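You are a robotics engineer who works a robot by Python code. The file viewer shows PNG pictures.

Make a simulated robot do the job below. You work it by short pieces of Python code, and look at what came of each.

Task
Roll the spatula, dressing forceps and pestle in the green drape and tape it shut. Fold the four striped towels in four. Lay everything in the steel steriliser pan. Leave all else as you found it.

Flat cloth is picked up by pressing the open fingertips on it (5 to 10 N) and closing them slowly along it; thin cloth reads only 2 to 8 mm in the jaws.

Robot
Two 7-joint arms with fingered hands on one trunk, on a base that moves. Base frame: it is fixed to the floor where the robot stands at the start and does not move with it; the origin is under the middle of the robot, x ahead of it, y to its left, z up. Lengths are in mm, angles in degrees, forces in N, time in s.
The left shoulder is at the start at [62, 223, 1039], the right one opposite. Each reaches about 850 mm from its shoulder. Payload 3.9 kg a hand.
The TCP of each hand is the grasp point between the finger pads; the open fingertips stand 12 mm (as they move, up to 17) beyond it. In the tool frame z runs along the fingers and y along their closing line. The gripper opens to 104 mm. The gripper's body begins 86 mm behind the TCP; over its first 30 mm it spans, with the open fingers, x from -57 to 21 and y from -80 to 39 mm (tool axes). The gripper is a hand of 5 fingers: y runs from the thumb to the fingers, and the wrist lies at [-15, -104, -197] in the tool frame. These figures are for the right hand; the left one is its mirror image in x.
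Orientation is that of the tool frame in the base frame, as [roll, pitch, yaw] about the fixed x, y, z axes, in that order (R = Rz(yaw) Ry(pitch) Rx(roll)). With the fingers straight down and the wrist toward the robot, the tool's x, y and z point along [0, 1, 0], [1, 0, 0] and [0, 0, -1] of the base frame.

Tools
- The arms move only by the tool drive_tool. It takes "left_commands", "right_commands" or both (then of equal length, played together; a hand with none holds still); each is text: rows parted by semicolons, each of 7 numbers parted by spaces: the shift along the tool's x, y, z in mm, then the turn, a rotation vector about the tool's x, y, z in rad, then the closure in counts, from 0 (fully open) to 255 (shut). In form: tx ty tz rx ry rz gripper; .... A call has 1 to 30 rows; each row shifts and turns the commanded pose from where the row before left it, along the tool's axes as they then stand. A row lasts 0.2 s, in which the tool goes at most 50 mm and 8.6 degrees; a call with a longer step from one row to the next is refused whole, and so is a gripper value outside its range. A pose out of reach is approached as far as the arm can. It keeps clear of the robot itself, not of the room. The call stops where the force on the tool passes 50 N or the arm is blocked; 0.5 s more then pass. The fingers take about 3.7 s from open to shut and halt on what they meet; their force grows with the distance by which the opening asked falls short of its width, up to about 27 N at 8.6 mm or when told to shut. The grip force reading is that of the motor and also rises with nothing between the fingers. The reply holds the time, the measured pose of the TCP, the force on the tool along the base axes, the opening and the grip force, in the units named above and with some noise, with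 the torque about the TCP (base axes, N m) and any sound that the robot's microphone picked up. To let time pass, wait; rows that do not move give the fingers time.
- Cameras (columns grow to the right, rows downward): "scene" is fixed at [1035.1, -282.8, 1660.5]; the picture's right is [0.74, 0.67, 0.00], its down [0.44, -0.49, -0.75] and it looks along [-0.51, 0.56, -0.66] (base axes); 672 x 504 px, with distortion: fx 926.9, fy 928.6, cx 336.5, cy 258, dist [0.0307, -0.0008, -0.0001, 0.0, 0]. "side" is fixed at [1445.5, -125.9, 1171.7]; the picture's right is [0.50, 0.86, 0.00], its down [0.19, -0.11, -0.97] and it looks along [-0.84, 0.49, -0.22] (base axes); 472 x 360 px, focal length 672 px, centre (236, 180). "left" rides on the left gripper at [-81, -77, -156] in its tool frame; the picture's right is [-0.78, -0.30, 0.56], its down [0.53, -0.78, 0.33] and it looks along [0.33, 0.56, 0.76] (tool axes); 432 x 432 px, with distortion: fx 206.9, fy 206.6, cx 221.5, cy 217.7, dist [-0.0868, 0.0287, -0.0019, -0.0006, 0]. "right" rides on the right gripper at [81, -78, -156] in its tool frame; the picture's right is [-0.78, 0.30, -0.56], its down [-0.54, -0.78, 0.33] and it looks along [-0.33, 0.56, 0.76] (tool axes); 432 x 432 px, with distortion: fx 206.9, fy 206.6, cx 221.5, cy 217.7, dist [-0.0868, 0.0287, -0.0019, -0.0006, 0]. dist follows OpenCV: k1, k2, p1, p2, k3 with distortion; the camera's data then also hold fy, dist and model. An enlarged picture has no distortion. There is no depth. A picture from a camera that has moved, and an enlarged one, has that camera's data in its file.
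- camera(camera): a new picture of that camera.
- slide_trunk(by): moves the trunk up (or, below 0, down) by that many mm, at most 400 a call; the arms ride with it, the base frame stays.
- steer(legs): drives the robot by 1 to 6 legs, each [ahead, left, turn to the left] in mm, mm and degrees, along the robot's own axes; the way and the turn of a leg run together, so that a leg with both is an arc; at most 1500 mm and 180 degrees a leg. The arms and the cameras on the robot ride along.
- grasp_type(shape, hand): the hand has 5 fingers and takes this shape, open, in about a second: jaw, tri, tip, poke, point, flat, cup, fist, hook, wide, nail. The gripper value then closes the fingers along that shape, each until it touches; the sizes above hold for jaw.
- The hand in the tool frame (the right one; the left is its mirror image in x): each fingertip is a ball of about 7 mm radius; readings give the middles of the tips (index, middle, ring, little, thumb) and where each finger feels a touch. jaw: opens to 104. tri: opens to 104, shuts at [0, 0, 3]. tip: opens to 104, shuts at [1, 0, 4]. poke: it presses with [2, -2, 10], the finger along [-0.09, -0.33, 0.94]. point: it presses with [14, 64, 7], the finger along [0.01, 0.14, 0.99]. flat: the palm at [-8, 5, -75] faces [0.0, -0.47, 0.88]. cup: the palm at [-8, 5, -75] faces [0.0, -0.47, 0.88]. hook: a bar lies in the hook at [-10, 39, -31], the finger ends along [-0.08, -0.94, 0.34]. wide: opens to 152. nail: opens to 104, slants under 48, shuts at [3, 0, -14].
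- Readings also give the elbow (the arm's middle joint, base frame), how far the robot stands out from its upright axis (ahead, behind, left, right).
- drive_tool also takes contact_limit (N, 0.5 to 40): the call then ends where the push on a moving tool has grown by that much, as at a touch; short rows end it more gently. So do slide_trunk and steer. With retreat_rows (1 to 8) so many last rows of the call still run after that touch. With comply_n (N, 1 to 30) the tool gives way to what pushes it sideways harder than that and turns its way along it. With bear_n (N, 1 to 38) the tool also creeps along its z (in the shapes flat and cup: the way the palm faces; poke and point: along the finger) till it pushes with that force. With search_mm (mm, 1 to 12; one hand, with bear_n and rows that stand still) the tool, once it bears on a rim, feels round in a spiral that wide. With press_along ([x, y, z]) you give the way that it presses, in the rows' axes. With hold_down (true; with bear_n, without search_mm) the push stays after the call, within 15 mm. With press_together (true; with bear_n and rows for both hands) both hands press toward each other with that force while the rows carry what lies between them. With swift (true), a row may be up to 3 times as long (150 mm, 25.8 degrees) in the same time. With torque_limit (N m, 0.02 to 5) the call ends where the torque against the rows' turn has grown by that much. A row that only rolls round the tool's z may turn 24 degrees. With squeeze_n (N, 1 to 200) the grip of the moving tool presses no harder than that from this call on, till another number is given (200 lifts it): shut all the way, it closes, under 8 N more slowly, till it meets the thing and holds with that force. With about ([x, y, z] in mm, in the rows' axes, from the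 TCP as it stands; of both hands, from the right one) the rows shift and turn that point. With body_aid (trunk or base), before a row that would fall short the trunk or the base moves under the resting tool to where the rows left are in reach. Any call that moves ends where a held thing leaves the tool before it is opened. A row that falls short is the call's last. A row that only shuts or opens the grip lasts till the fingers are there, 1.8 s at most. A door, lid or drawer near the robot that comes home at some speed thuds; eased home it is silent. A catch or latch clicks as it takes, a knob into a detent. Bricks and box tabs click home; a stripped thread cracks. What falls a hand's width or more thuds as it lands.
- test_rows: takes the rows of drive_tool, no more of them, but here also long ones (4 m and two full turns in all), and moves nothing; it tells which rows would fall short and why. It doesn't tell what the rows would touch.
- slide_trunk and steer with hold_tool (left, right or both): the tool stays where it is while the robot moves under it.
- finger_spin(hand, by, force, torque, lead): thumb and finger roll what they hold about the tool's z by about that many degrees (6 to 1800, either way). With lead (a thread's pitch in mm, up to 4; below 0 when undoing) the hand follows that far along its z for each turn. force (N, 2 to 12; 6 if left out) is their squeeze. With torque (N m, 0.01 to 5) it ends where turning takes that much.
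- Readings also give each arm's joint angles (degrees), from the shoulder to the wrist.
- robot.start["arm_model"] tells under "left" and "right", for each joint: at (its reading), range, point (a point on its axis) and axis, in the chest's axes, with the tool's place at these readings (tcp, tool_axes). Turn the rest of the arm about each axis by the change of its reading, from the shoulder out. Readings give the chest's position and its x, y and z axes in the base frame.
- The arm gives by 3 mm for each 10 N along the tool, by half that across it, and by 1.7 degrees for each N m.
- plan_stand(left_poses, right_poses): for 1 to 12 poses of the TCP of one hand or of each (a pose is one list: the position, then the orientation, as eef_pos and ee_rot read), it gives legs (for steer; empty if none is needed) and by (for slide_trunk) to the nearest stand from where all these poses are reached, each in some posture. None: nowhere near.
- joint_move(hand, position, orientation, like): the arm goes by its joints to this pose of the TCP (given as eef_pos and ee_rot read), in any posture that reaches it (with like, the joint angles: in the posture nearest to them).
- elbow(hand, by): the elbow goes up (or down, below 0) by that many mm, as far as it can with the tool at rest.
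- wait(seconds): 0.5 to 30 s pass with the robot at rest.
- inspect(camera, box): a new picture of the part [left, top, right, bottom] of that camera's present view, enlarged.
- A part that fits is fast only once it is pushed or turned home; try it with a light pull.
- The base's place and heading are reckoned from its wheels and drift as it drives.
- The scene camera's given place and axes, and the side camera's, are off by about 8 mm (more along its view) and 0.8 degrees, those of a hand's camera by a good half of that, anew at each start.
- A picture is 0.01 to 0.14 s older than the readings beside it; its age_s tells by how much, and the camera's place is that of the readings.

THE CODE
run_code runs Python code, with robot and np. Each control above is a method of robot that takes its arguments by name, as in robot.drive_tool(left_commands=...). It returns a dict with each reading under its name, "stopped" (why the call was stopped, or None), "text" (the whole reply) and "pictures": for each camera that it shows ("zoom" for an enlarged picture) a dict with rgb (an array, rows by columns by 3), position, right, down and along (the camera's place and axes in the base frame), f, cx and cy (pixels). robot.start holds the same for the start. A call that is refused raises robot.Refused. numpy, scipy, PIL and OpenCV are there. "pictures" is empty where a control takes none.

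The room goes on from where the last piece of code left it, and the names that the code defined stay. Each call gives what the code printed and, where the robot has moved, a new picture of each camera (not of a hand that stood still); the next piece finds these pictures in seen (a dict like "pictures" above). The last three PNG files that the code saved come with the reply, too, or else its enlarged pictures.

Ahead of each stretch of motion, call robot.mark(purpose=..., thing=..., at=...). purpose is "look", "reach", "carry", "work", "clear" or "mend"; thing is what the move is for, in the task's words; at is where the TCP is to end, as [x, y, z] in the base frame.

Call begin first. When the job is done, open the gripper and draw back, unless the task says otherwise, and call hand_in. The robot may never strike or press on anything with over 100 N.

Request:
begin()

```text
The code runs in /workdir/runs/start0.
t: 0.0
left_eef_pos: [314.4, 394.5, 950.0]
left_ee_rot: [-180.0, 0.3, 90.1]
left_wrist_force: [0.0, 0.0, 0.0]
left_moment: [0.0, 0.0, 0.0]
left_opening: 103.7
left_finger_force: 0.1
left_shape: jaw
left_fingertips: [[-5.8, 57.4, 2.4], [10.5, 58.8, 3.9], [28.3, 60.4, 0.2], [42.9, 57.1, -18.8], [-0.6, -59.0, 2.0]]
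left_joint angles: [5.8, 64.2, 54.2, 138.8, 84.0, -110.2, 28.5]
left_elbow: [63.0, 525.0, 910.0]
right_eef_pos: [434.3, 44.2, 1028.4]
right_ee_rot: [-179.9, 0.0, 90.0]
right_wrist_force: [0.0, 0.0, 0.0]
right_moment: [0.0, 0.0, 0.0]
right_opening: 103.7
right_finger_force: 0.1
right_shape: jaw
right_fingertips: [[5.8, 57.7, 3.3], [-10.6, 59.5, 4.5], [-28.5, 59.2, 0.0], [-42.5, 58.0, -18.5], [0.3, -59.0, 1.6]]
right_joint angles: [127.7, 12.3, -81.8, 106.2, -97.6, 98.4, -87.3]
right_elbow: [349.0, -273.0, 1190.0]
trunk travel left (down, up): [-165.0, 227.0]
robot x, y, heading: [-2.0, -1.6, 0.1]
stands out: [510.0, 430.0, 600.0, 330.0]
chest position: [23.8, 2.1, 1045.6]
chest axes: [[0.9831, -0.0003, -0.1832], [0.0, 1.0, -0.002], [0.1832, 0.0019, 0.9831]]
at 0 s; pictures: scene, right, left, side
```

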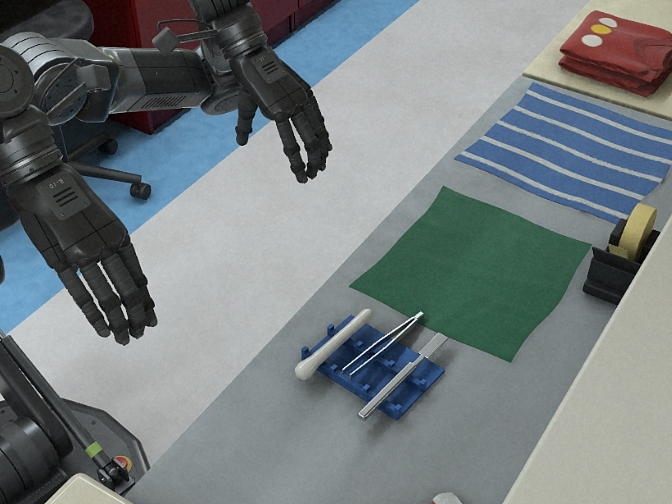

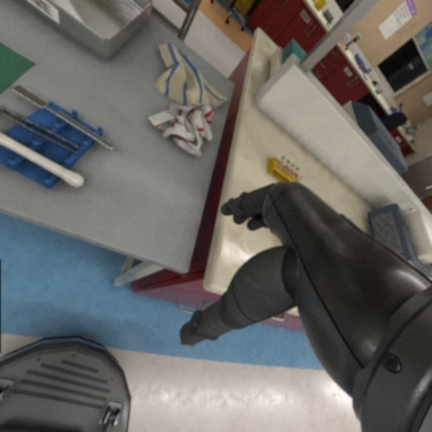

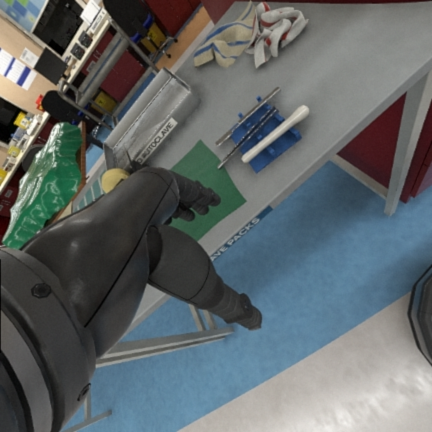

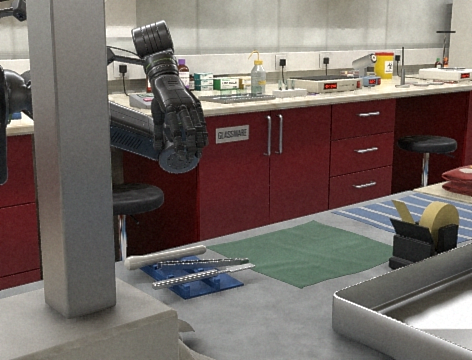

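```python
import os, json
from PIL import Image
print(robot.start.keys())
for k,v in robot.start.items():
    if k not in ('pictures','text'): print(k, v)
for c,p in robot.start['pictures'].items():
    print(c,{k:(v if k!='rgb' else v.shape) for k,v in p.items()})
print(os.listdir('.'))
for c in ['scene','left','right']:
    im=Image.fromarray(robot.start['pictures'][c]['rgb']); im=im.resize((im.width*2,im.height*2),Image.LANCZOS); im.save(f's_{c}.png')
```

```text
dict_keys(['stopped', 'text', 't', 'left_eef_pos', 'left_ee_rot', 'left_wrist_force', 'left_moment', 'left_opening', 'left_finger_force', 'left_shape', 'left_fingertips', 'left_joint angles', 'left_elbow', 'right_eef_pos', 'right_ee_rot', 'right_wrist_force', 'right_moment', 'right_opening', 'right_finger_force', 'right_shape', 'right_fingertips', 'right_joint angles', 'right_elbow', 'trunk travel left (down, up)', 'robot x, y, heading', 'stands out', 'chest position', 'chest axes', 'pictures', 'arm_model'])
stopped None
t 0.0
left_eef_pos [314.4, 394.5, 950.0]
left_ee_rot [-180.0, 0.3, 90.1]
left_wrist_force [0.0, 0.0, 0.0]
left_moment [0.0, 0.0, 0.0]
left_opening 103.7
left_finger_force 0.1
left_shape jaw
left_fingertips [[-5.8, 57.4, 2.4], [10.5, 58.8, 3.9], [28.3, 60.4, 0.2], [42.9, 57.1, -18.8], [-0.6, -59.0, 2.0]]
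left_joint angles [5.8, 64.2, 54.2, 138.8, 84.0, -110.2, 28.5]
left_elbow [63.0, 525.0, 910.0]
right_eef_pos [434.3, 44.2, 1028.4]
right_ee_rot [-179.9, 0.0, 90.0]
right_wrist_force [0.0, 0.0, 0.0]
right_moment [0.0, 0.0, 0.0]
right_opening 103.7
right_finger_force 0.1
right_shape jaw
right_fingertips [[5.8, 57.7, 3.3], [-10.6, 59.5, 4.5], [-28.5, 59.2, 0.0], [-42.5, 58.0, -18.5], [0.3, -59.0, 1.6]]
right_joint angles [127.7, 12.3, -81.8, 106.2, -97.6, 98.4, -87.3]
right_elbow [349.0, -273.0, 1190.0]
trunk travel left (down, up) [-165.0, 227.0]
robot x, y, heading [-2.0, -1.6, 0.1]
stands out [510.0, 430.0, 600.0, 330.0]
chest position [23.8, 2.1, 1045.6]
chest axes [[0.9831, -0.0003, -0.1832], [0.0, 1.0, -0.002], [0.1832, 0.0019, 0.9831]]
arm_model {'left': {'at': [5.77, 64.18, 54.16, 138.76, 84.04, -110.22, 28.46], 'range': [[-66.0, 170.0], [-23.0, 147.0], [-147.0, 147.0], [2.0, 144.0], [-164.0, 164.0], [-115.0, 115.0], [-172.0, 172.0]], 'point': [[38.9, 151.5, 0.8], [38.9, 221.0, 0.9], [43.2, 309.6, -41.5], [63.4, 523.2, -124.7], [100.9, 497.3, -37.1], [163.1, 405.6, 136.2], [203.7, 405.6, 99.1]], 'axis': [[0.0004, -1.0, -0.0019], [0.9948, 0.0002, 0.1014], [-0.0438, -0.901, 0.4315], [0.86, -0.2539, -0.4427], [-0.3022, 0.4457, -0.8426], [-0.3197, -0.8802, -0.3509], [-0.7383, -0.0008, 0.6745]], 'slides': [False, False, False, False, False, False, False], 'tcp': [302.0, 390.7, -38.5], 'tool_axes': [[-0.002, 1.0, -0.0011], [0.983, 0.0022, 0.1837], [0.1837, -0.0007, -0.983]]}, 'right': {'at': [127.7, 12.26, -81.79, 106.16, -97.6, 98.37, -87.34], 'range': [[-66.0, 170.0], [-23.0, 147.0], [-147.0, 147.0], [2.0, 144.0], [-164.0, 164.0], [-115.0, 115.0], [-172.0, 172.0]], 'point': [[39.0, -155.6, 0.2], [39.1, -225.1, 0.1], [115.0, -246.1, 58.8], [293.8, -275.6, 200.8], [295.6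, -178.7, 220.1], [266.8, 24.4, 234.0], [307.4, 24.6, 196.9]], 'axis': [[0.0004, -1.0, -0.0019], [0.6122, 0.0018, -0.7907], [0.7728, -0.2133, 0.5978], [-0.6298, -0.1412, 0.7638], [-0.1397, 0.9879, 0.0674], [-0.6741, -0.045, -0.7373], [0.7379, 0.0031, -0.6749]], 'slides': [False, False, False, False, False, False, False], 'tcp': [405.6, 40.1, 59.3], 'tool_axes': [[-0.0013, 1.0, 0.0032], [0.9831, 0.0007, 0.1832], [0.1832, 0.0034, -0.9831]]}}
scene {'position': array([1035.1, -282.8, 1660.5]), 'right': array([0.7389, 0.6738, 0.    ]), 'down': array([ 0.4443, -0.4872, -0.7518]), 'along': array([-0.5066,  0.5555, -0.6594]), 'f': 926.9, 'cx': 336.5, 'cy': 258.0, 'fy': 928.6, 'dist': array([ 0.0307, -0.0008, -0.0001,  0.    ,  0.    ]), 'model': 'radial', 'age_s': 0.11, 'rgb': (504, 672, 3)}
right {'position': array([ 357.5,  124.1, 1183.1]), 'right': array([ 0.2974, -0.7763,  0.5557]), 'down': array([-0.7772, -0.5349, -0.3315]), 'along': array([ 0.5546, -0.3333, -0.7624]), 'f': 206.9, 'cx': 221.5, 'cy': 217.7, 'fy': 206.6, 'dist': array([-0.0868,  0.0287, -0.0019, -0.0006,  0.    ]), 'model': 'radial', 'age_s': 0.018, 'rgb': (432, 432, 3)}
left {'position': array([ 236.8,  314.3, 1105.8]), 'right': array([-0.2949, -0.7786, -0.5538]), 'down': array([-0.7784,  0.5319, -0.3333]), 'along': array([ 0.5542,  0.3328, -0.763 ]), 'f': 206.9, 'cx': 221.5, 'cy': 217.7, 'fy': 206.6, 'dist': array([-0.0868,  0.0287, -0.0019, -0.0006,  0.    ]), 'model': 'radial', 'age_s': 0.048, 'rgb': (432, 432, 3)}
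side {'position': array([1445.5, -125.9, 1171.7]), 'right': array([0.5028, 0.8644, 0.    ]), 'down': array([ 0.1922, -0.1118, -0.975 ]), 'along': array([-0.8427,  0.4903, -0.2224]), 'f': 671.8, 'cx': 236.0, 'cy': 180.0, 'age_s': 0.076, 'rgb': (360, 472, 3)}
['now.json', '.link', '.new', '.mark', '.shown', 'printed.txt', 'pics']
at 0 s; pictures: s_scene.png, s_left.png, s_right.png
```

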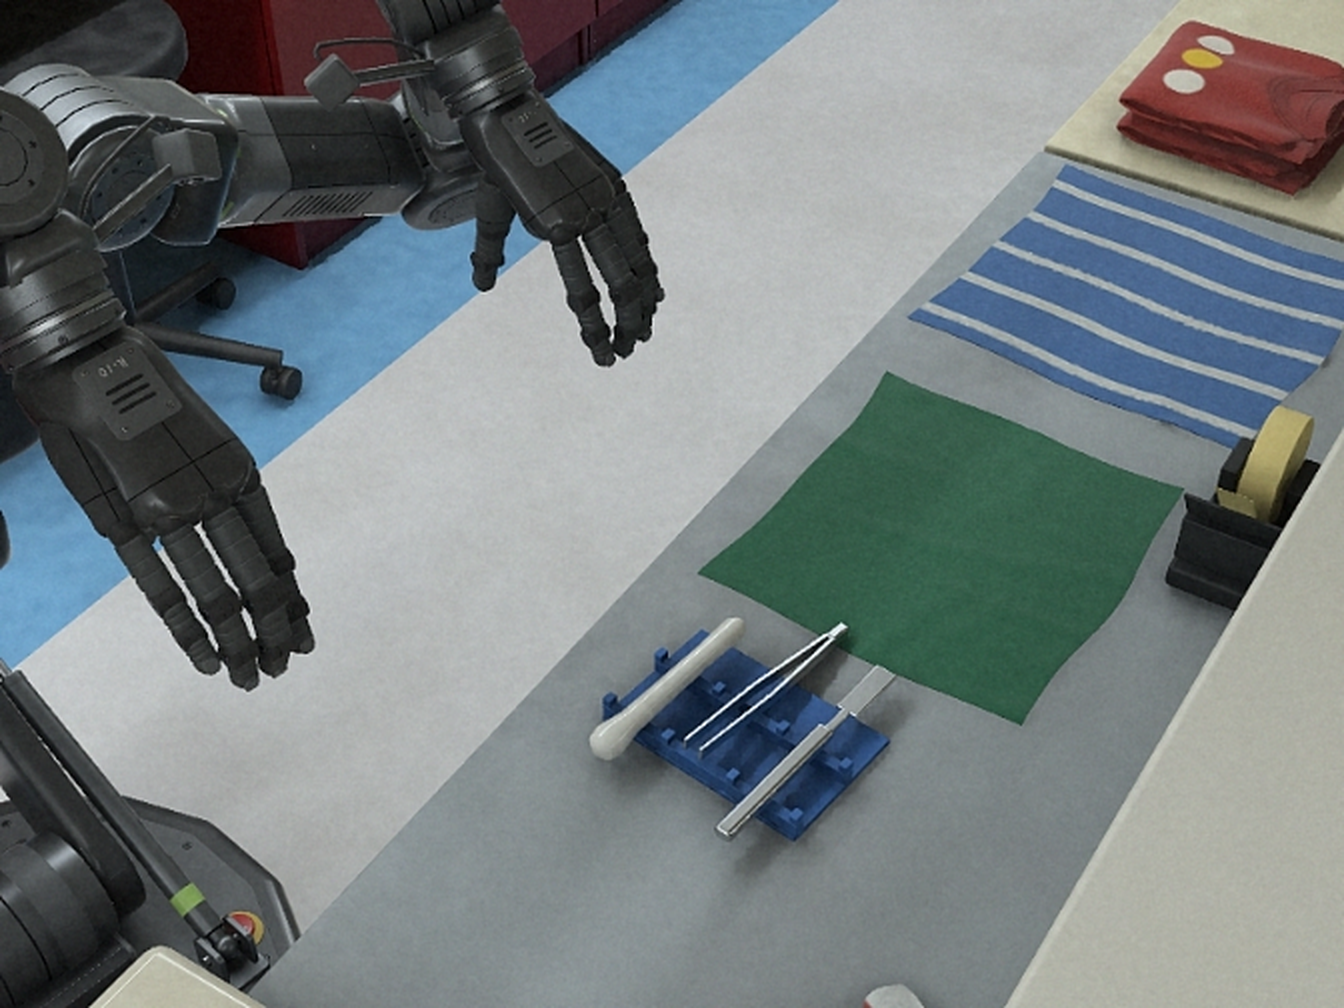

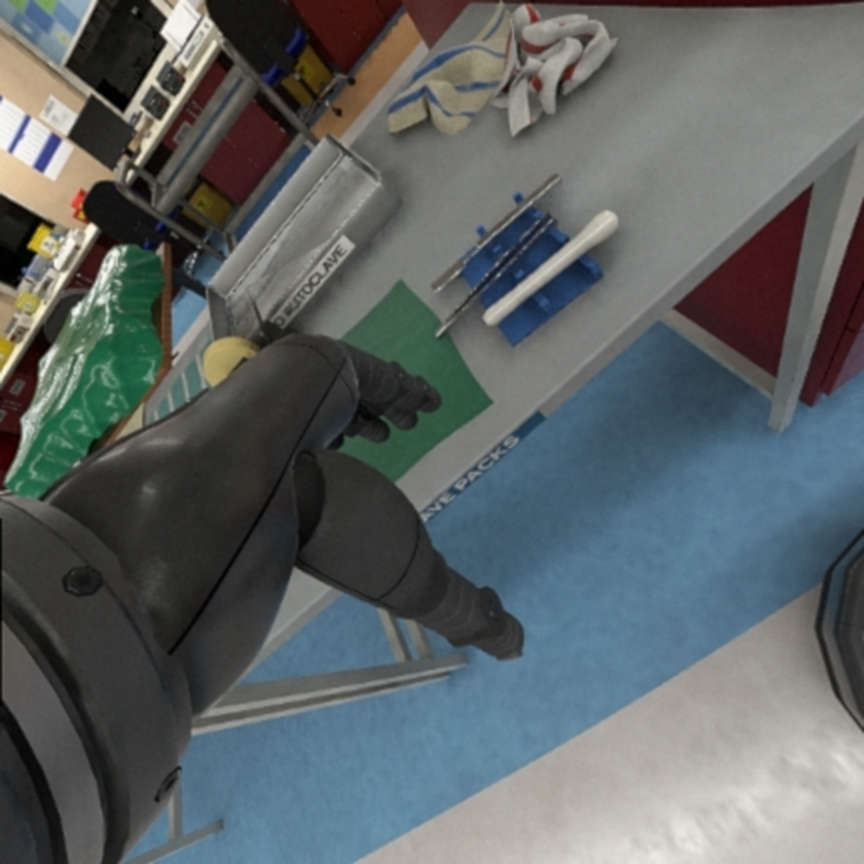

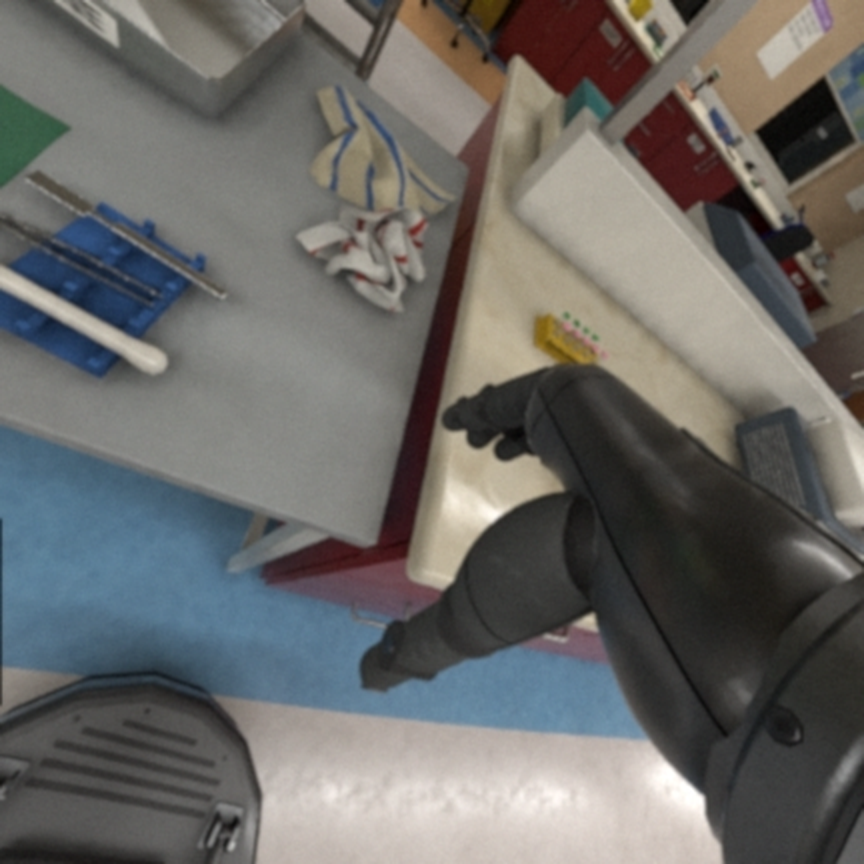

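```python
import cv2
def zoom(cam,box,name=None):
    r=robot.inspect(camera=cam,box=box)
    p=r['pictures']['zoom']
    if name: Image.fromarray(p['rgb']).save(name)
    return p
z1=zoom('left',[40,60,220,240],'z1.png')
z2=zoom('left',[170,0,330,160],'z2.png')
z3=zoom('right',[100,10,260,170],'z3.png')
print({k:(v if k!='rgb' else v.shape) for k,v in z1.items()})
```

```text
{'position': array([ 236.8,  314.3, 1105.8]), 'right': array([-0.2949, -0.7786, -0.5538]), 'down': array([-0.7784,  0.5319, -0.3333]), 'along': array([ 0.5542,  0.3328, -0.763 ]), 'f': 466.3, 'cx': 435.2, 'cy': 377.8, 'age_s': 0.048, 'rgb': (432, 432, 3)}
at 0 s; pictures: z1.png, z2.png, z3.png
```

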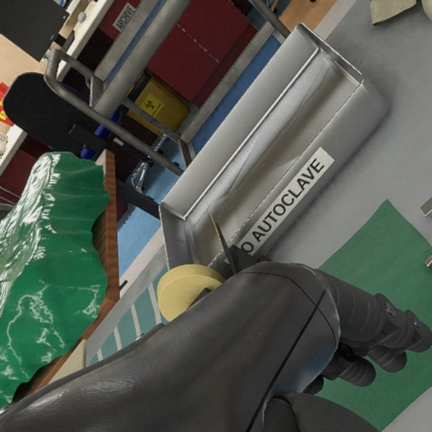

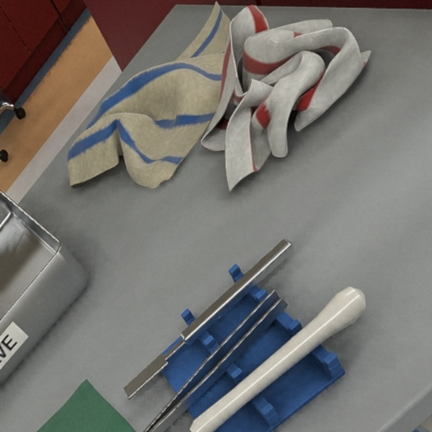

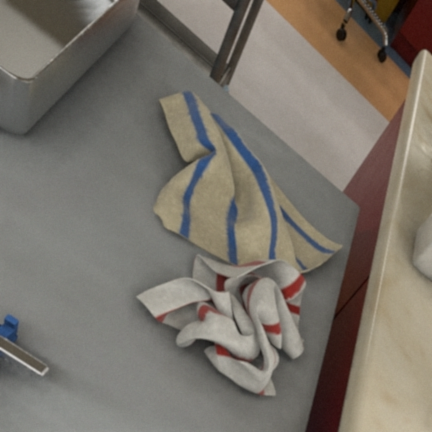

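```python
z4=zoom('side',[320,160,472,300],'z4.png')
z5=zoom('scene',[540,170,672,320],'z5.png')
z6=zoom('scene',[280,290,470,440],'z6.png')
```

```text
at 0 s; pictures: z4.png, z5.png, z6.png
```

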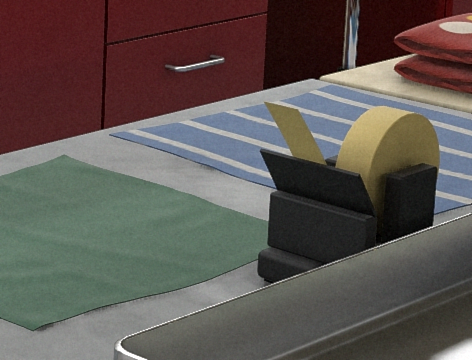

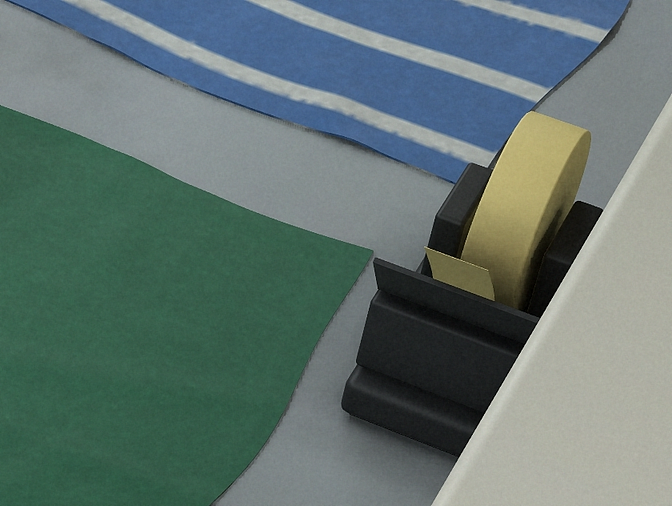

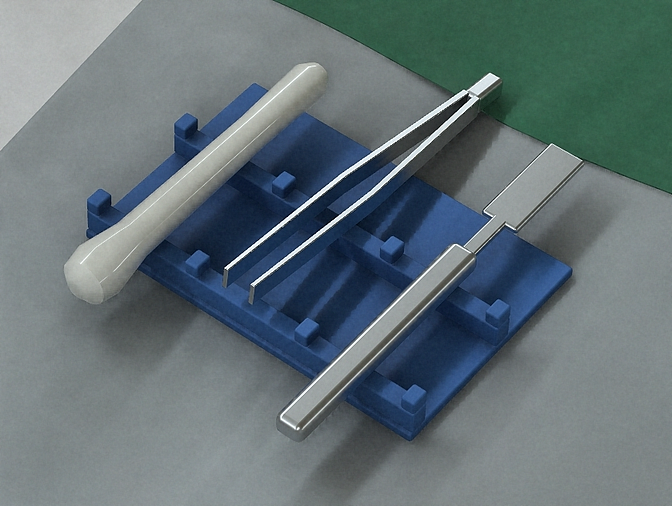

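```python
lib = r'''
import numpy as np, cv2
from PIL import Image, ImageDraw
from scipy.spatial.transform import Rotation as Rot
np.set_printoptions(precision=1,suppress=True,linewidth=160)
def K(p): return np.array([[p['f'],0,p['cx']],[0,p.get('fy',p['f']),p['cy']],[0,0,1.]])
def Rc(p):
    M=np.array([p['right'],p['down'],p['along']]).T
    u,s,vt=np.linalg.svd(M); return u@vt
def ray(p,uv):
    d=p.get('dist',None)
    if d is None: x=np.array([(uv[0]-p['cx'])/p['f'],(uv[1]-p['cy'])/p.get('fy',p['f'])])
    else: x=cv2.undistortPointsIter(np.array([[uv]],float),K(p),np.array(d,float),None,None,(3,50,1e-9))[0,0]
    v=Rc(p)@np.array([x[0],x[1],1.]); return np.array(p['position'],float),v/np.linalg.norm(v)
def onz(p,uv,z):
    o,v=ray(p,uv); return o+v*(z-o[2])/v[2]
def proj(p,X):
    X=np.atleast_2d(np.array(X,float)); c=(X-np.array(p['position']))@Rc(p)
    d=p.get('dist',None); d=np.zeros(5) if d is None else np.array(d,float)
    uv,_=cv2.projectPoints(c,np.zeros(3),np.zeros(3),K(p),d); return uv[:,0] if len(X)>1 else uv[0,0]
def tri(*obs):
    A=np.zeros((3,3));b=np.zeros(3);rs=[]
    for p,uv in obs:
        o,v=ray(p,uv);M=np.eye(3)-np.outer(v,v);A+=M;b+=M@o;rs.append((o,M))
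    X=np.linalg.solve(A,b); return X,np.array([np.linalg.norm(M@(X-o)) for o,M in rs])
def ortho(p,z,x0,x1,y0,y1,s=1.0,grid=50,name=None):
    # top view: image up = +x, image left = +y
    H=int((x1-x0)*s);W=int((y1-y0)*s)
    xs=x1-(np.arange(H)+.5)/s; ys=y1-(np.arange(W)+.5)/s
    XX,YY=np.meshgrid(xs,ys,indexing='ij'); P=np.stack([XX,YY,np.full_like(XX,z)],-1).reshape(-1,3)
    c=(P-np.array(p['position']))@Rc(p); ok=c[:,2]>1
    x=c[:,0]/np.maximum(c[:,2],1);y=c[:,1]/np.maximum(c[:,2],1)
    d=p.get('dist',None); d=np.zeros(5) if d is None else d
    r2=x*x+y*y; ok&=r2<3.2; k=1+d[0]*r2+d[1]*r2**2+d[4]*r2**3
    xd=x*k+2*d[2]*x*y+d[3]*(r2+2*x*x); yd=y*k+d[2]*(r2+2*y*y)+2*d[3]*x*y
    u=xd*p['f']+p['cx'];v=yd*p.get('fy',p['f'])+p['cy'];u[~ok]=-10;v[~ok]=-10
    im=cv2.remap(p['rgb'],u.reshape(H,W).astype(np.float32),v.reshape(H,W).astype(np.float32),cv2.INTER_CUBIC)
    if grid:
        ov=im.copy()
        for gx in np.arange(np.ceil(x0/grid)*grid,x1,grid):
            r=int((x1-gx)*s);cv2.line(ov,(0,r),(W,r),(255,255,0),1)
        for gy in np.arange(np.ceil(y0/grid)*grid,y1,grid):
            q=int((y1-gy)*s);cv2.line(ov,(q,0),(q,H),(255,255,0),1)
        im=cv2.addWeighted(ov,.3,im,.7,0)
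        for gx in np.arange(np.ceil(x0/grid)*grid,x1,grid):
            cv2.putText(im,str(int(gx)),(2,int((x1-gx)*s)-2),0,.4,(255,255,0),1,cv2.LINE_AA)
        for gy in np.arange(np.ceil(y0/grid)*grid,y1,grid):
            cv2.putText(im,str(int(gy)),(int((y1-gy)*s)+2,12),0,.4,(255,255,0),1,cv2.LINE_AA)
    if name: Image.fromarray(im).save(name)
    return im
'''
open('lib.py','w').write(lib); exec(lib)
S=robot.start['pictures']
sc,sd,lf,rt=S['scene'],S['side'],S['left'],S['right']
print('far right corner',tri((sc,(511,362)),(sd,(301,288)),(lf,(200.5,140)),(rt,(35,64))))
print('near right',tri((sc,(349.5,286.5)),(lf,(247,202))))
print('near left',tri((sc,(444,186.5)),(z4,(65,155))))
print('blue near right',tri((sc,(454,159)),(z4,(108,135))))
print('pestle head',tri((z6,(92,272)),(z2,(349,303)),(rt,(76,180))))
```

```text
far right corner (array([681.1, 427.2, 806.2]), array([12.1, 12.8,  8.2,  1.9]))
near right (array([442.4, 387.4, 822.5]), array([4.4, 4.4]))
near left (array([371.9, 689.2, 783.6]), array([4.6, 4.6]))
blue near right (array([337.8, 760. , 782.4]), array([5.1, 5.1]))
pestle head (array([510.4, 229.3, 842. ]), array([3.2, 2. , 3.6]))
at 0 s; pictures: none, as the robot has not moved
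```

```python
a=ortho(sc,805,250,1150,-100,1200,0.8,100,'o1.png')
b=ortho(lf,805,250,1150,-100,1200,0.8,100,'o2.png')
c=ortho(rt,805,250,1150,-300,1000,0.8,100,'o3.png')
```

```text
at 0 s; pictures: o1.png, o2.png, o3.png
```

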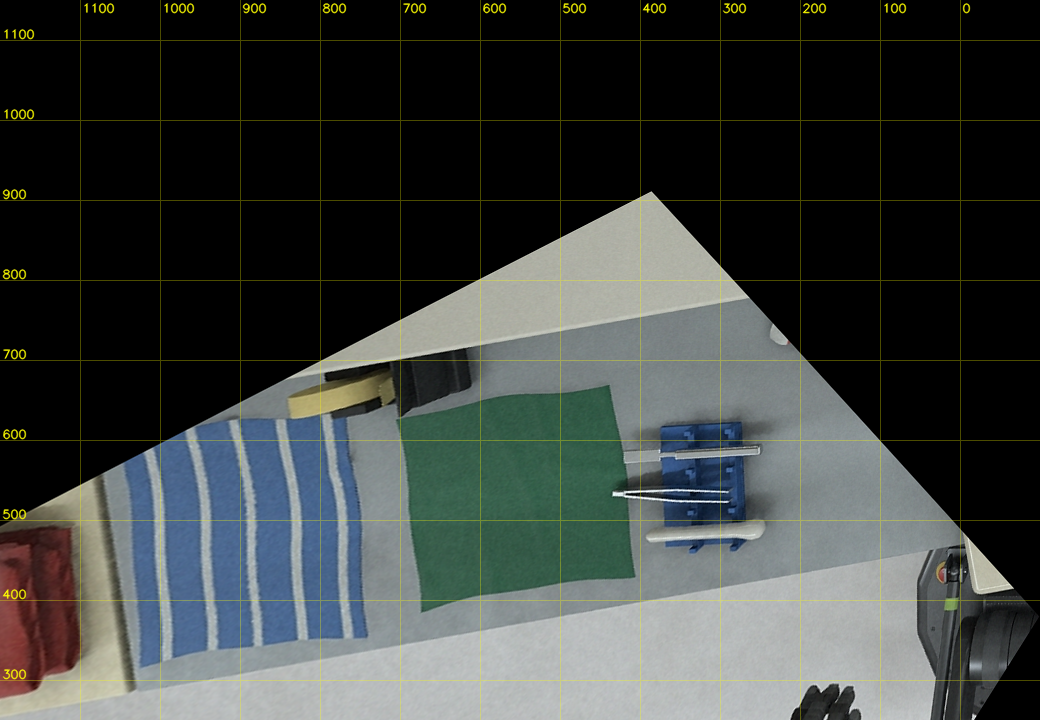

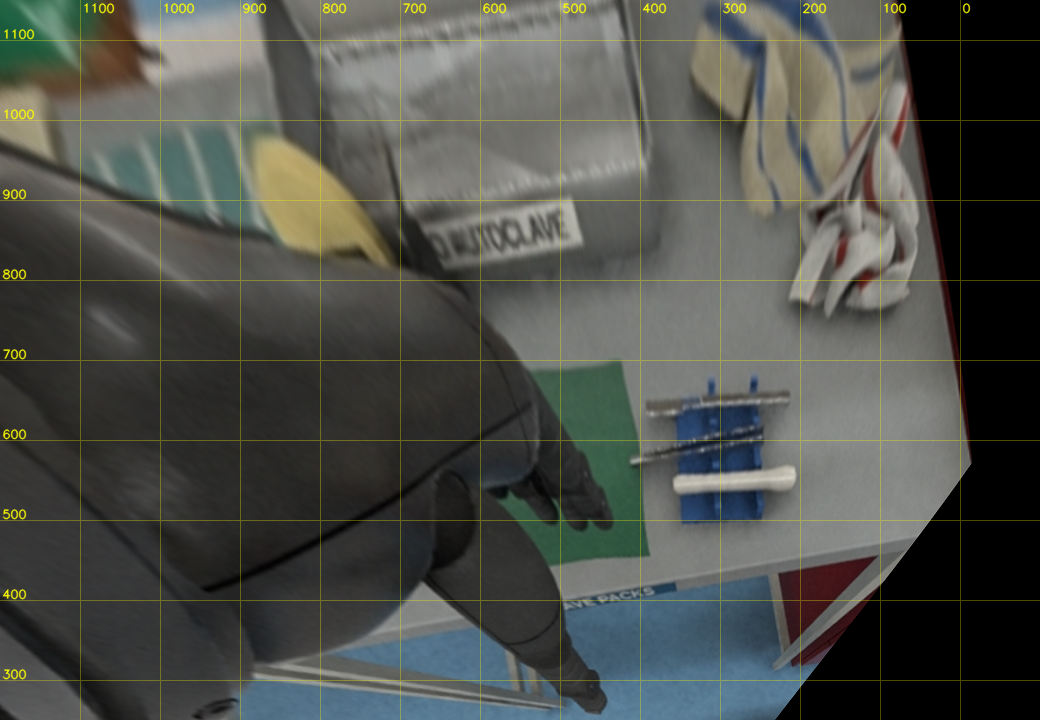

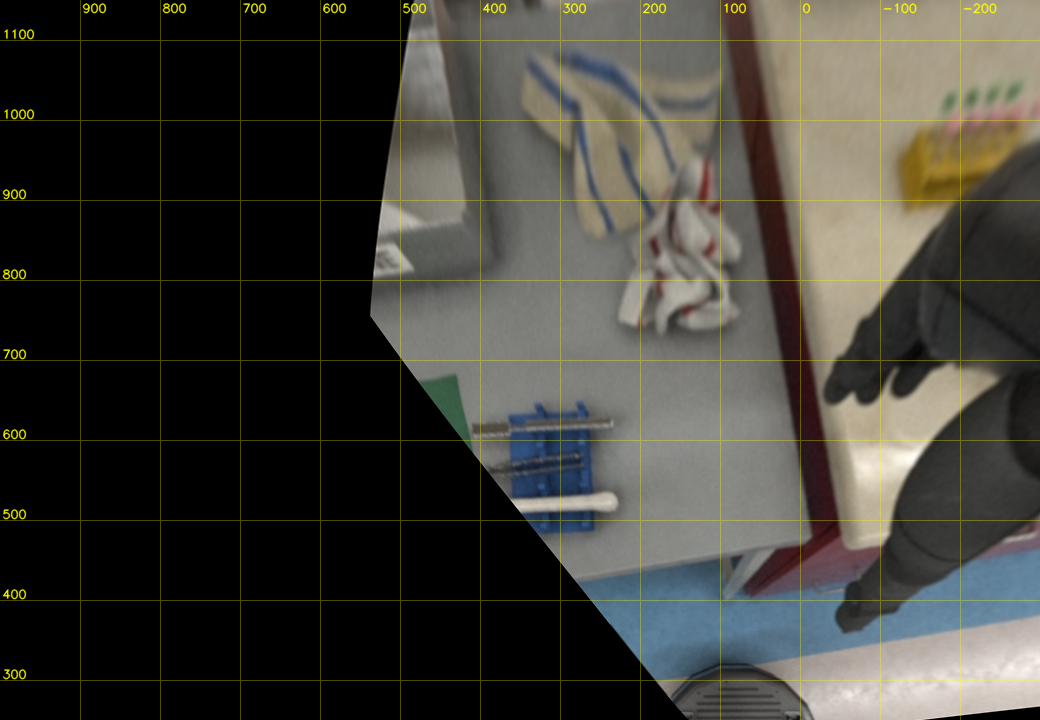

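```python
za=zoom('scene',[335,170,475,300],'za.png')
zb=zoom('side',[110,210,270,330],'zb.png')
zc=zoom('side',[0,0,220,220],'zc.png')
print(robot.plan_stand(right_poses=[[510,300,850,180,0,100],[600,310,850,180,0,100],[480,520,840,180,0,100],[660,500,840,180,0,100]],left_poses=[[430,600,840,180,0,100],[640,620,840,180,0,100]]))
print(robot.plan_stand(left_poses=[[950,900,840,180,0,100]]))
print(robot.plan_stand(left_poses=[[950,600,870,180,0,100]]))
```

```text
{'stopped': None, 'text': 'legs: [[75.0, 300.0, 0.0], [0.0, 0.0, 15.0]]\nby: -100.0', 'legs': [[75.0, 300.0, 0.0], [0.0, 0.0, 15.0]], 'by': -100.0, 'pictures': {}}
{'stopped': None, 'text': 'legs: [[300.0, 525.0, 0.0]]\nby: 0.0', 'legs': [[300.0, 525.0, 0.0]], 'by': 0.0, 'pictures': {}}
{'stopped': None, 'text': 'legs: [[300.0, 225.0, 0.0]]\nby: 0.0', 'legs': [[300.0, 225.0, 0.0]], 'by': 0.0, 'pictures': {}}
at 0 s; pictures: scene, side, za.png, zb.png, zc.png
```

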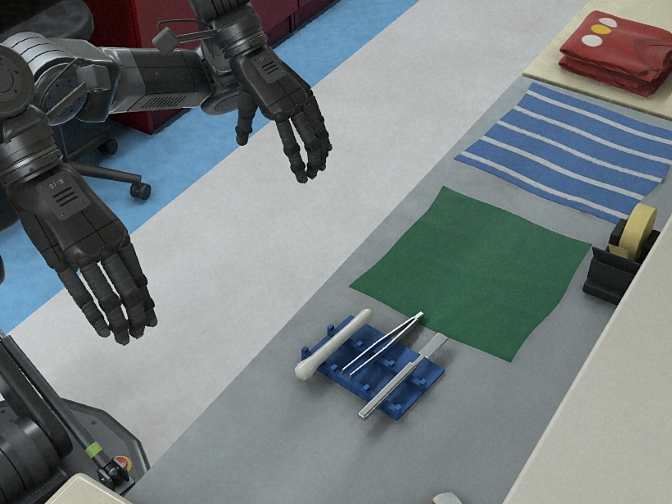

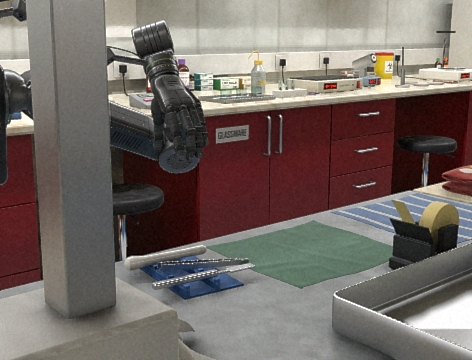

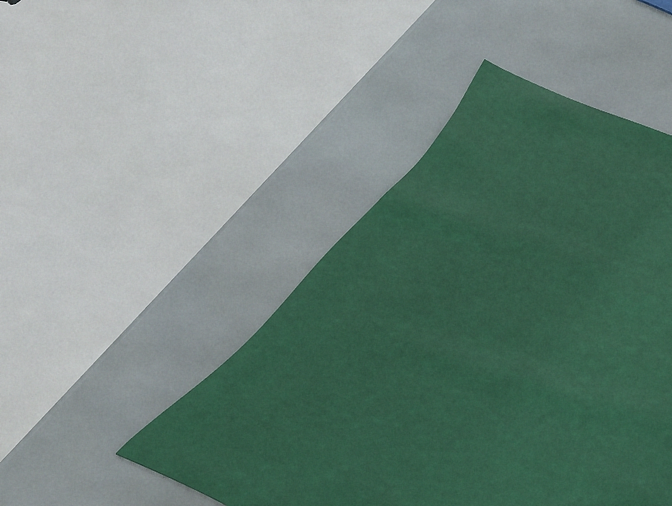

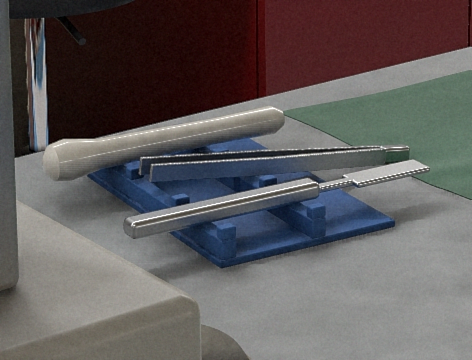

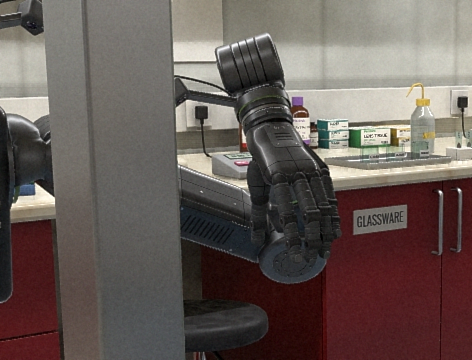

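```python
lib2=r'''
def Rtool(rpy): return Rot.from_euler('xyz',rpy,degrees=True).as_matrix()
def tips(st,h):
    R=Rtool(st[h+'_ee_rot']); return np.array(st[h+'_eef_pos'])+np.array(st[h+'_fingertips'])@R.T
def zoom(cam,box,name=None):
    r=robot.inspect(camera=cam,box=[int(round(b)) for b in box]); p=r['pictures']['zoom']; p['cam']=cam
    if name: Image.fromarray(p['rgb']).save(name)
    return p
def draw(p,pts,name,rad=None,up=1,col=(255,0,0)):
    im=cv2.resize(p['rgb'],None,fx=up,fy=up,interpolation=cv2.INTER_CUBIC).copy()
    for i,X in enumerate(pts):
        uv=(proj(p,X)+.5)*up-.5; d=(np.array(X)-p['position'])@p['along']
        r=3 if rad is None else rad*p['f']/d*up
        cv2.circle(im,(int(uv[0]*16),int(uv[1]*16)),int(r*16),col,1,cv2.LINE_AA,4)
    Image.fromarray(im).save(name)
'''
open('lib2.py','w').write(lib2); exec(lib2)
st=robot.start
h1=zoom('scene',[220,100,340,190]); draw(h1,tips(st,'left'),'h1.png',7)
h2=zoom('scene',[70,270,190,360]); draw(h2,tips(st,'right'),'h2.png',7)
h3=zoom('side',[130,110,230,185]); draw(h3,tips(st,'left'),'h3.png',7)
print(proj(h1,tips(st,'left')),proj(h2,tips(st,'right')),proj(h3,tips(st,'left')))
```

```text
[[486.7 505.7]
 [540.4 481.8]
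 [598.3 437.6]
 [630.6 337. ]
 [148.9 296.5]] [[444.9 374. ]
 [375.5 436.8]
 [284.2 475.9]
 [192.1 441.1]
 [  4.6  65.7]] [[250.7 213.9]
 [290.7 214.6]
 [333.9 201.7]
 [363.2 148.8]
 [138.4 166.6]]
at 0 s; pictures: h1.png, h2.png, h3.png
```

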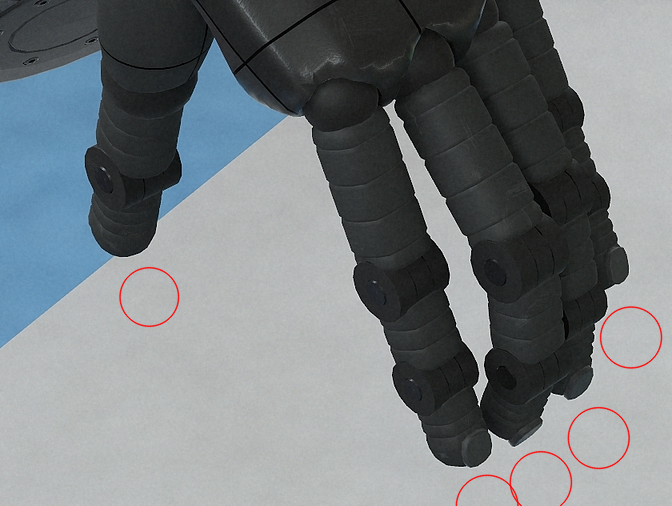

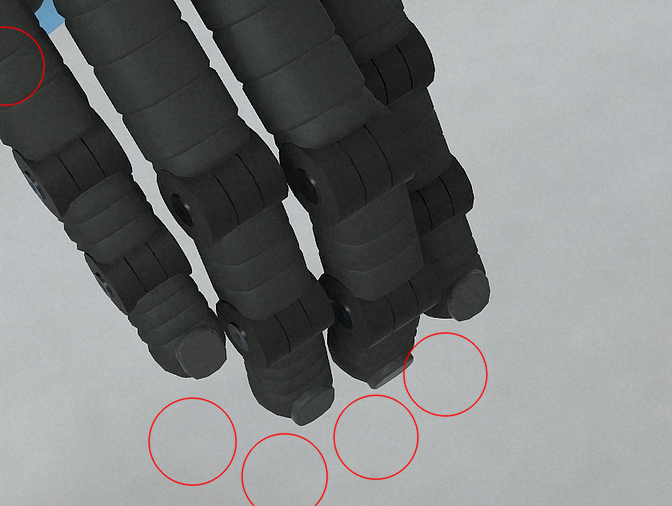

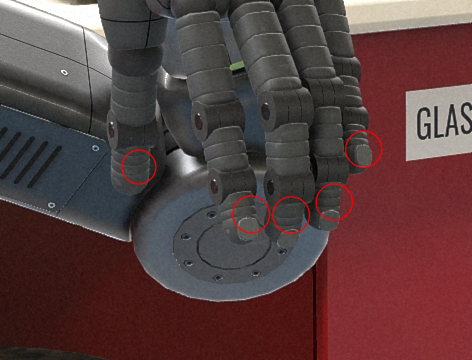

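```python
l1=zoom('left',[190,80,320,210],'l1.png')
r1=zoom('right',[0,60,130,190],'r1.png')
s1=zoom('scene',[440,290,560,380],'s1.png')
```

```text
at 0 s; pictures: l1.png, r1.png, s1.png
```

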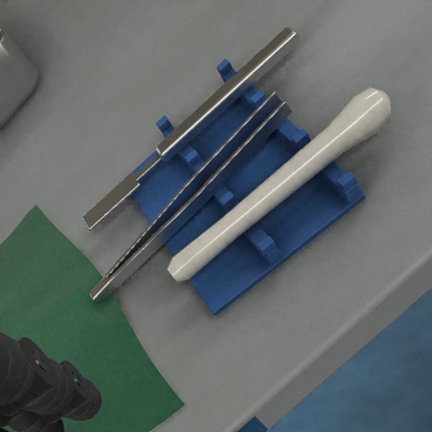

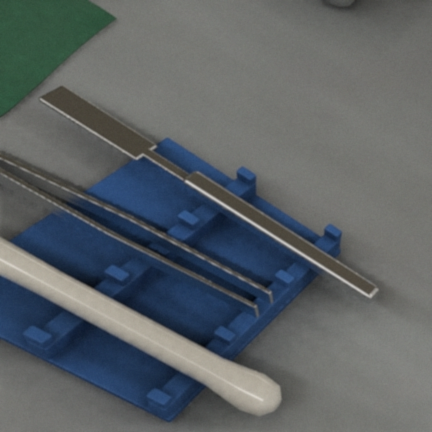

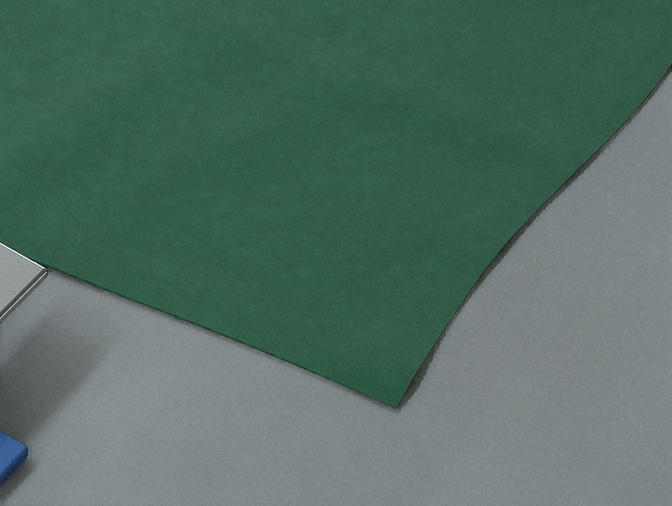

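```python
lib3=r'''
from scipy.optimize import least_squares
CAL={c:np.zeros(6) for c in ['scene','side','left','right']}
def corr(p,c):
    q=dict(p); R=Rc(p); q['position']=np.array(p['position'])+R@c[:3]
    R2=R@Rot.from_rotvec(np.radians(c[3:])).as_matrix()
    q['right'],q['down'],q['along']=R2.T; return q
def C(p,cam=None):
    if p.get('corr'): return p
    q=corr(p,CAL[cam or p['cam']]); q['corr']=True; return q
def perp(q,uvn,X):
    c=(X-q['position'])@np.array([q['right'],q['down'],q['along']]).T
    return (c[:2]/c[2]-uvn)*c[2]
def norm_uv(p,uv):
    o,v=ray(p,uv); c=v@Rc(p); return c[:2]/c[2]
def BA(points,known,onplane={},zt0=820,cams=('scene','side','left','right'),sig=1.0):
    names=list(points); X0=np.array([tri(*[(C(p),uv) for p,uv in points[n]])[0] if len(points[n])>1 else onz(C(points[n][0][0]),points[n][0][1],zt0) for n in names])
    PO=[[(p,norm_uv(p,uv)) for p,uv in points[n]] for n in names]; KO=[(p,norm_uv(p,uv),np.array(X)) for p,uv,X in known]
    pri={'scene':[8,8,14,.8,.8,.8],'side':[8,8,14,.8,.8,.8],'left':[3,3,5,.4,.4,.4],'right':[3,3,5,.4,.4,.4]}
    def un(x):
        cal=dict(CAL); 
        for i,c in enumerate(cams): cal[c]=x[6*i:6*i+6]
        return cal,x[6*len(cams)],x[6*len(cams)+1:].reshape(-1,3)
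    def f(x):
        cal,zt,X=un(x); r=[cal[c]/pri[c] for c in cams]; cache={}
        def cc(p):
            if id(p) not in cache: cache[id(p)]=corr(p,cal[p['cam']])
            return cache[id(p)]
        for i,n in enumerate(names):
            for p,uv in PO[i]: r.append(perp(cc(p),uv,X[i])/sig)
            if n in onplane: r.append([(X[i,2]-zt-onplane[n])/1.5])
        for p,uv,Xk in KO: r.append(perp(cc(p),uv,Xk)/1.5)
        r.append([(zt-zt0)/30]); return np.concatenate(r)
    s=least_squares(f,np.r_[np.concatenate([CAL[c] for c in cams]),zt0,X0.ravel()],loss='soft_l1')
    cal,zt,X=un(s.x)
    for i,n in enumerate(names): print(n,X[i],[round(float(np.linalg.norm(perp(corr(p,cal[p['cam']]),uv,X[i]))),1) for p,uv in PO[i]])
    print('known',[round(float(np.linalg.norm(perp(corr(p,cal[p['cam']]),uv,Xk))),1) for p,uv,Xk in KO]); print('zt',zt)
    for c in cams: print(c,np.round(cal[c],2).tolist())
    return cal,zt,dict(zip(names,X))
'''
open('lib3.py','w').write(lib3); exec(lib3)
for p,c in [(sc,'scene'),(sd,'side'),(lf,'left'),(rt,'right'),(z1,'left'),(z2,'left'),(z3,'right'),(z4,'side'),(z5,'scene'),(z6,'scene')]: p['cam']=c
P0={
'dNR':[(za,(117,453)),(l1,(184,404))],
'dFR':[(s1,(397,408)),(l1,(37,206)),(r1,(116,18)),(z4,(31,330))],
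'dNL':[(za,(485,60)),(z4,(65,155))],
'bNR':[(sc,(454,159)),(z4,(108,135))],
'rkNL':[(z6,(255,83)),(l1,(214,312))],
'rkFL':[(z6,(571,267)),(zb,(396,221)),(r1,(165,139))],
'rkNR':[(z6,(87,232)),(l1,(365,196)),(r1,(171,417)),(zb,(88,173))],
'spN':[(z6,(551,145)),(zb,(414,161)),(l1,(90,228)),(r1,(41,98))],
'spF':[(z6,(583,160)),(zb,(430,168)),(l1,(83,217)),(r1,(62,87))],
'spH':[(z6,(290,424)),(zb,(129,222)),(l1,(291,30)),(r1,(374,290))],
'spS':[(z6,(461,249)),(zb,(313,181)),(l1,(161,149)),(r1,(192,177))],
'pH':[(z6,(92,272)),(zb,(64,160)),(l1,(369,110)),(r1,(259,394))],
'pT':[(z6,(311,78)),(zb,(273,119)),(l1,(180,268))],
'fE':[(z6,(494,76)),(zb,(407,147)),(l1,(93,295))],
'fN':[(z6,(225,270)),(zb,(140,158)),(l1,(285,102)),(r1,(257,306))],
'fF':[(z6,(250,287)),(zb,(150,165)),(l1,(275,93)),(r1,(271,293))],
}
tl,tr=tips(st,'left'),tips(st,'right')
KN0=[(h1,uv,X) for uv,X in zip([(456,437),(512,414),(565,373),(601,262),(122,226)],tl)]+[(h2,uv,X) for uv,X in zip([(450,281),(372,345),(289,381),(185,337)],tr)]+[(h3,uv,X) for uv,X in zip([(243,224),(285,227),(328,212),(358,152),(130,178)],tl)]
cal,zt,X=BA(P0,KN0,{'dNR':1,'dFR':2,'dNL':1,'bNR':2,'rkNL':4,'rkFL':4,'rkNR':4})
```

```text
Traceback (most recent call last):
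  File "code9", line 64, in <module>
    cal,zt,X=BA(P0,KN0,{'dNR':1,'dFR':2,'dNL':1,'bNR':2,'rkNL':4,'rkFL':4,'rkNR':4})
             ~~^^^^^^^^^^^^^^^^^^^^^^^^^^^^^^^^^^^^^^^^^^^^^^^^^^^^^^^^^^^^^^^^^^^^^
KeyError: 'cam'
at 0 s; pictures: none, as the robot has not moved
```

```python
za['cam']='scene';zb['cam']='side';zc['cam']='side'
cal,zt,X=BA(P0,KN0,{'dNR':1,'dFR':2,'dNL':1,'bNR':2,'rkNL':4,'rkFL':4,'rkNR':4})
```

```text
dNR [450.7 393.5 800.1] [0.0, 0.0]
dFR [691.3 426.5 801. ] [0.6, 1.2, 0.5, 1.2]
dNL [409.6 659.2 800.4] [0.1, 0.3]
bNR [381.1 724.  801.2] [0.5, 0.5]
rkNL [490.6 352.5 803.4] [0.4, 0.4]
rkFL [638.1 360.5 802.8] [0.1, 0.3, 0.3]
rkNR [495.  253.7 802.5] [0.3, 1.0, 0.7, 0.3]
spN [603.5 392.4 818.5] [0.5, 0.3, 0.3, 0.4]
spF [617.1 393.5 818.6] [0.2, 0.3, 0.5, 0.5]
spH [618.6 225.3 822. ] [0.3, 0.8, 0.3, 0.3]
spS [613.  326.1 822.4] [0.2, 0.8, 0.6, 0.3]
pH [522.4 228.8 822.5] [0.2, 0.9, 0.4, 0.8]
pT [517.  354.3 822.5] [0.6, 0.2, 0.5]
fE [560.4 413.7 809.1] [0.4, 0.7, 0.4]
fN [561.  256.2 830.5] [0.2, 0.5, 0.4, 0.1]
fF [572.6 256.6 830.3] [0.3, 0.6, 0.6, 0.1]
known [1.2, 1.1, 1.9, 1.1, 0.9, 1.9, 0.4, 1.1, 2.0, 0.4, 0.7, 0.4, 3.0, 0.7]
zt 799.0831493856147
scene [0.12, 2.69, -20.52, -0.74, 0.32, 0.04]
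side [-0.45, -1.59, 3.91, 0.14, 0.14, -0.19]
left [-1.84, 6.12, 1.62, -0.17, 0.0, 0.48]
right [1.92, -1.75, 3.61, 0.01, 0.41, 0.22]
at 0 s; pictures: none, as the robot has not moved
```

```python
CAL.update(cal); ZT=800.
a=ortho(C(z6),822,470,680,200,440,4,20,'o1.png')
b=ortho(C(sc),801,280,800,-30,1100,1.1,50,'o2.png')
for n,uv in dict(p1=(185,120),p2=(284,181),p3=(392,245),p4=(497,309),q1=(98,197),q2=(198,259),q3=(307,328),q4=(414,395)).items(): print(n,onz(C(z6),uv,821))
print(tri((C(z6),(414,395)),(C(zb),(226,225)),(C(r1),(331,230))))
print(tri((C(z6),(497,309)),(C(zb),(316,202)),(C(r1),(245,172))))
print('edge',[onz(C(sc),uv,800) for uv in [(135,488),(250,362),(400,200),(515,82)]])
print('right edge',[onz(C(rt),uv,800) for uv in [(188,272),(210,180),(232,84),(160,35)]])
print('tape tip',tri((C(z5),(425,247)),(C(z4),(264,103))),tri((C(z5),(489,270)),(C(z4),(299,107))))
print('blade',tri((C(z5),(374,258)),(C(z4),(260,149))))
print('base',tri((C(z5),(343,408)),(C(z4),(259,276))))
```

```text
p1 [495.2 307.6 821. ]
p2 [543.  309.2 821. ]
p3 [592.4 311.8 821. ]
p4 [639.1 313.6 821. ]
q1 [497.9 257.4 821. ]
q2 [545.1 259.8 821. ]
q3 [595.  261.8 821. ]
q4 [641.8 263.9 821. ]
(array([640.2, 265.3, 819.5]), array([0.8, 0.7, 0.5]))
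(array([638.1, 314.8, 820.7]), array([1. , 0.9, 0.5]))
edge [array([488.5,  -3.6, 800. ]), array([449.5, 208.7, 800. ]), array([382.8, 586.8, 800. ]), array([321.3, 985.3, 800. ])]
right edge [array([484.7, -21.4, 800. ]), array([719.5,  18.4, 800. ]), array([1184.4,  103.6,  800. ]), array([1092.1,  367.9,  800. ])]
tape tip (array([719. , 567.4, 923.1]), array([0., 0.])) (array([743.7, 569.9, 925.5]), array([0.8, 0.8]))
blade (array([691. , 592.9, 884.8]), array([0.1, 0.1]))
base (array([691.9, 597.1, 802.9]), array([0.1, 0.1]))
at 0 s; pictures: o1.png, o2.png
```

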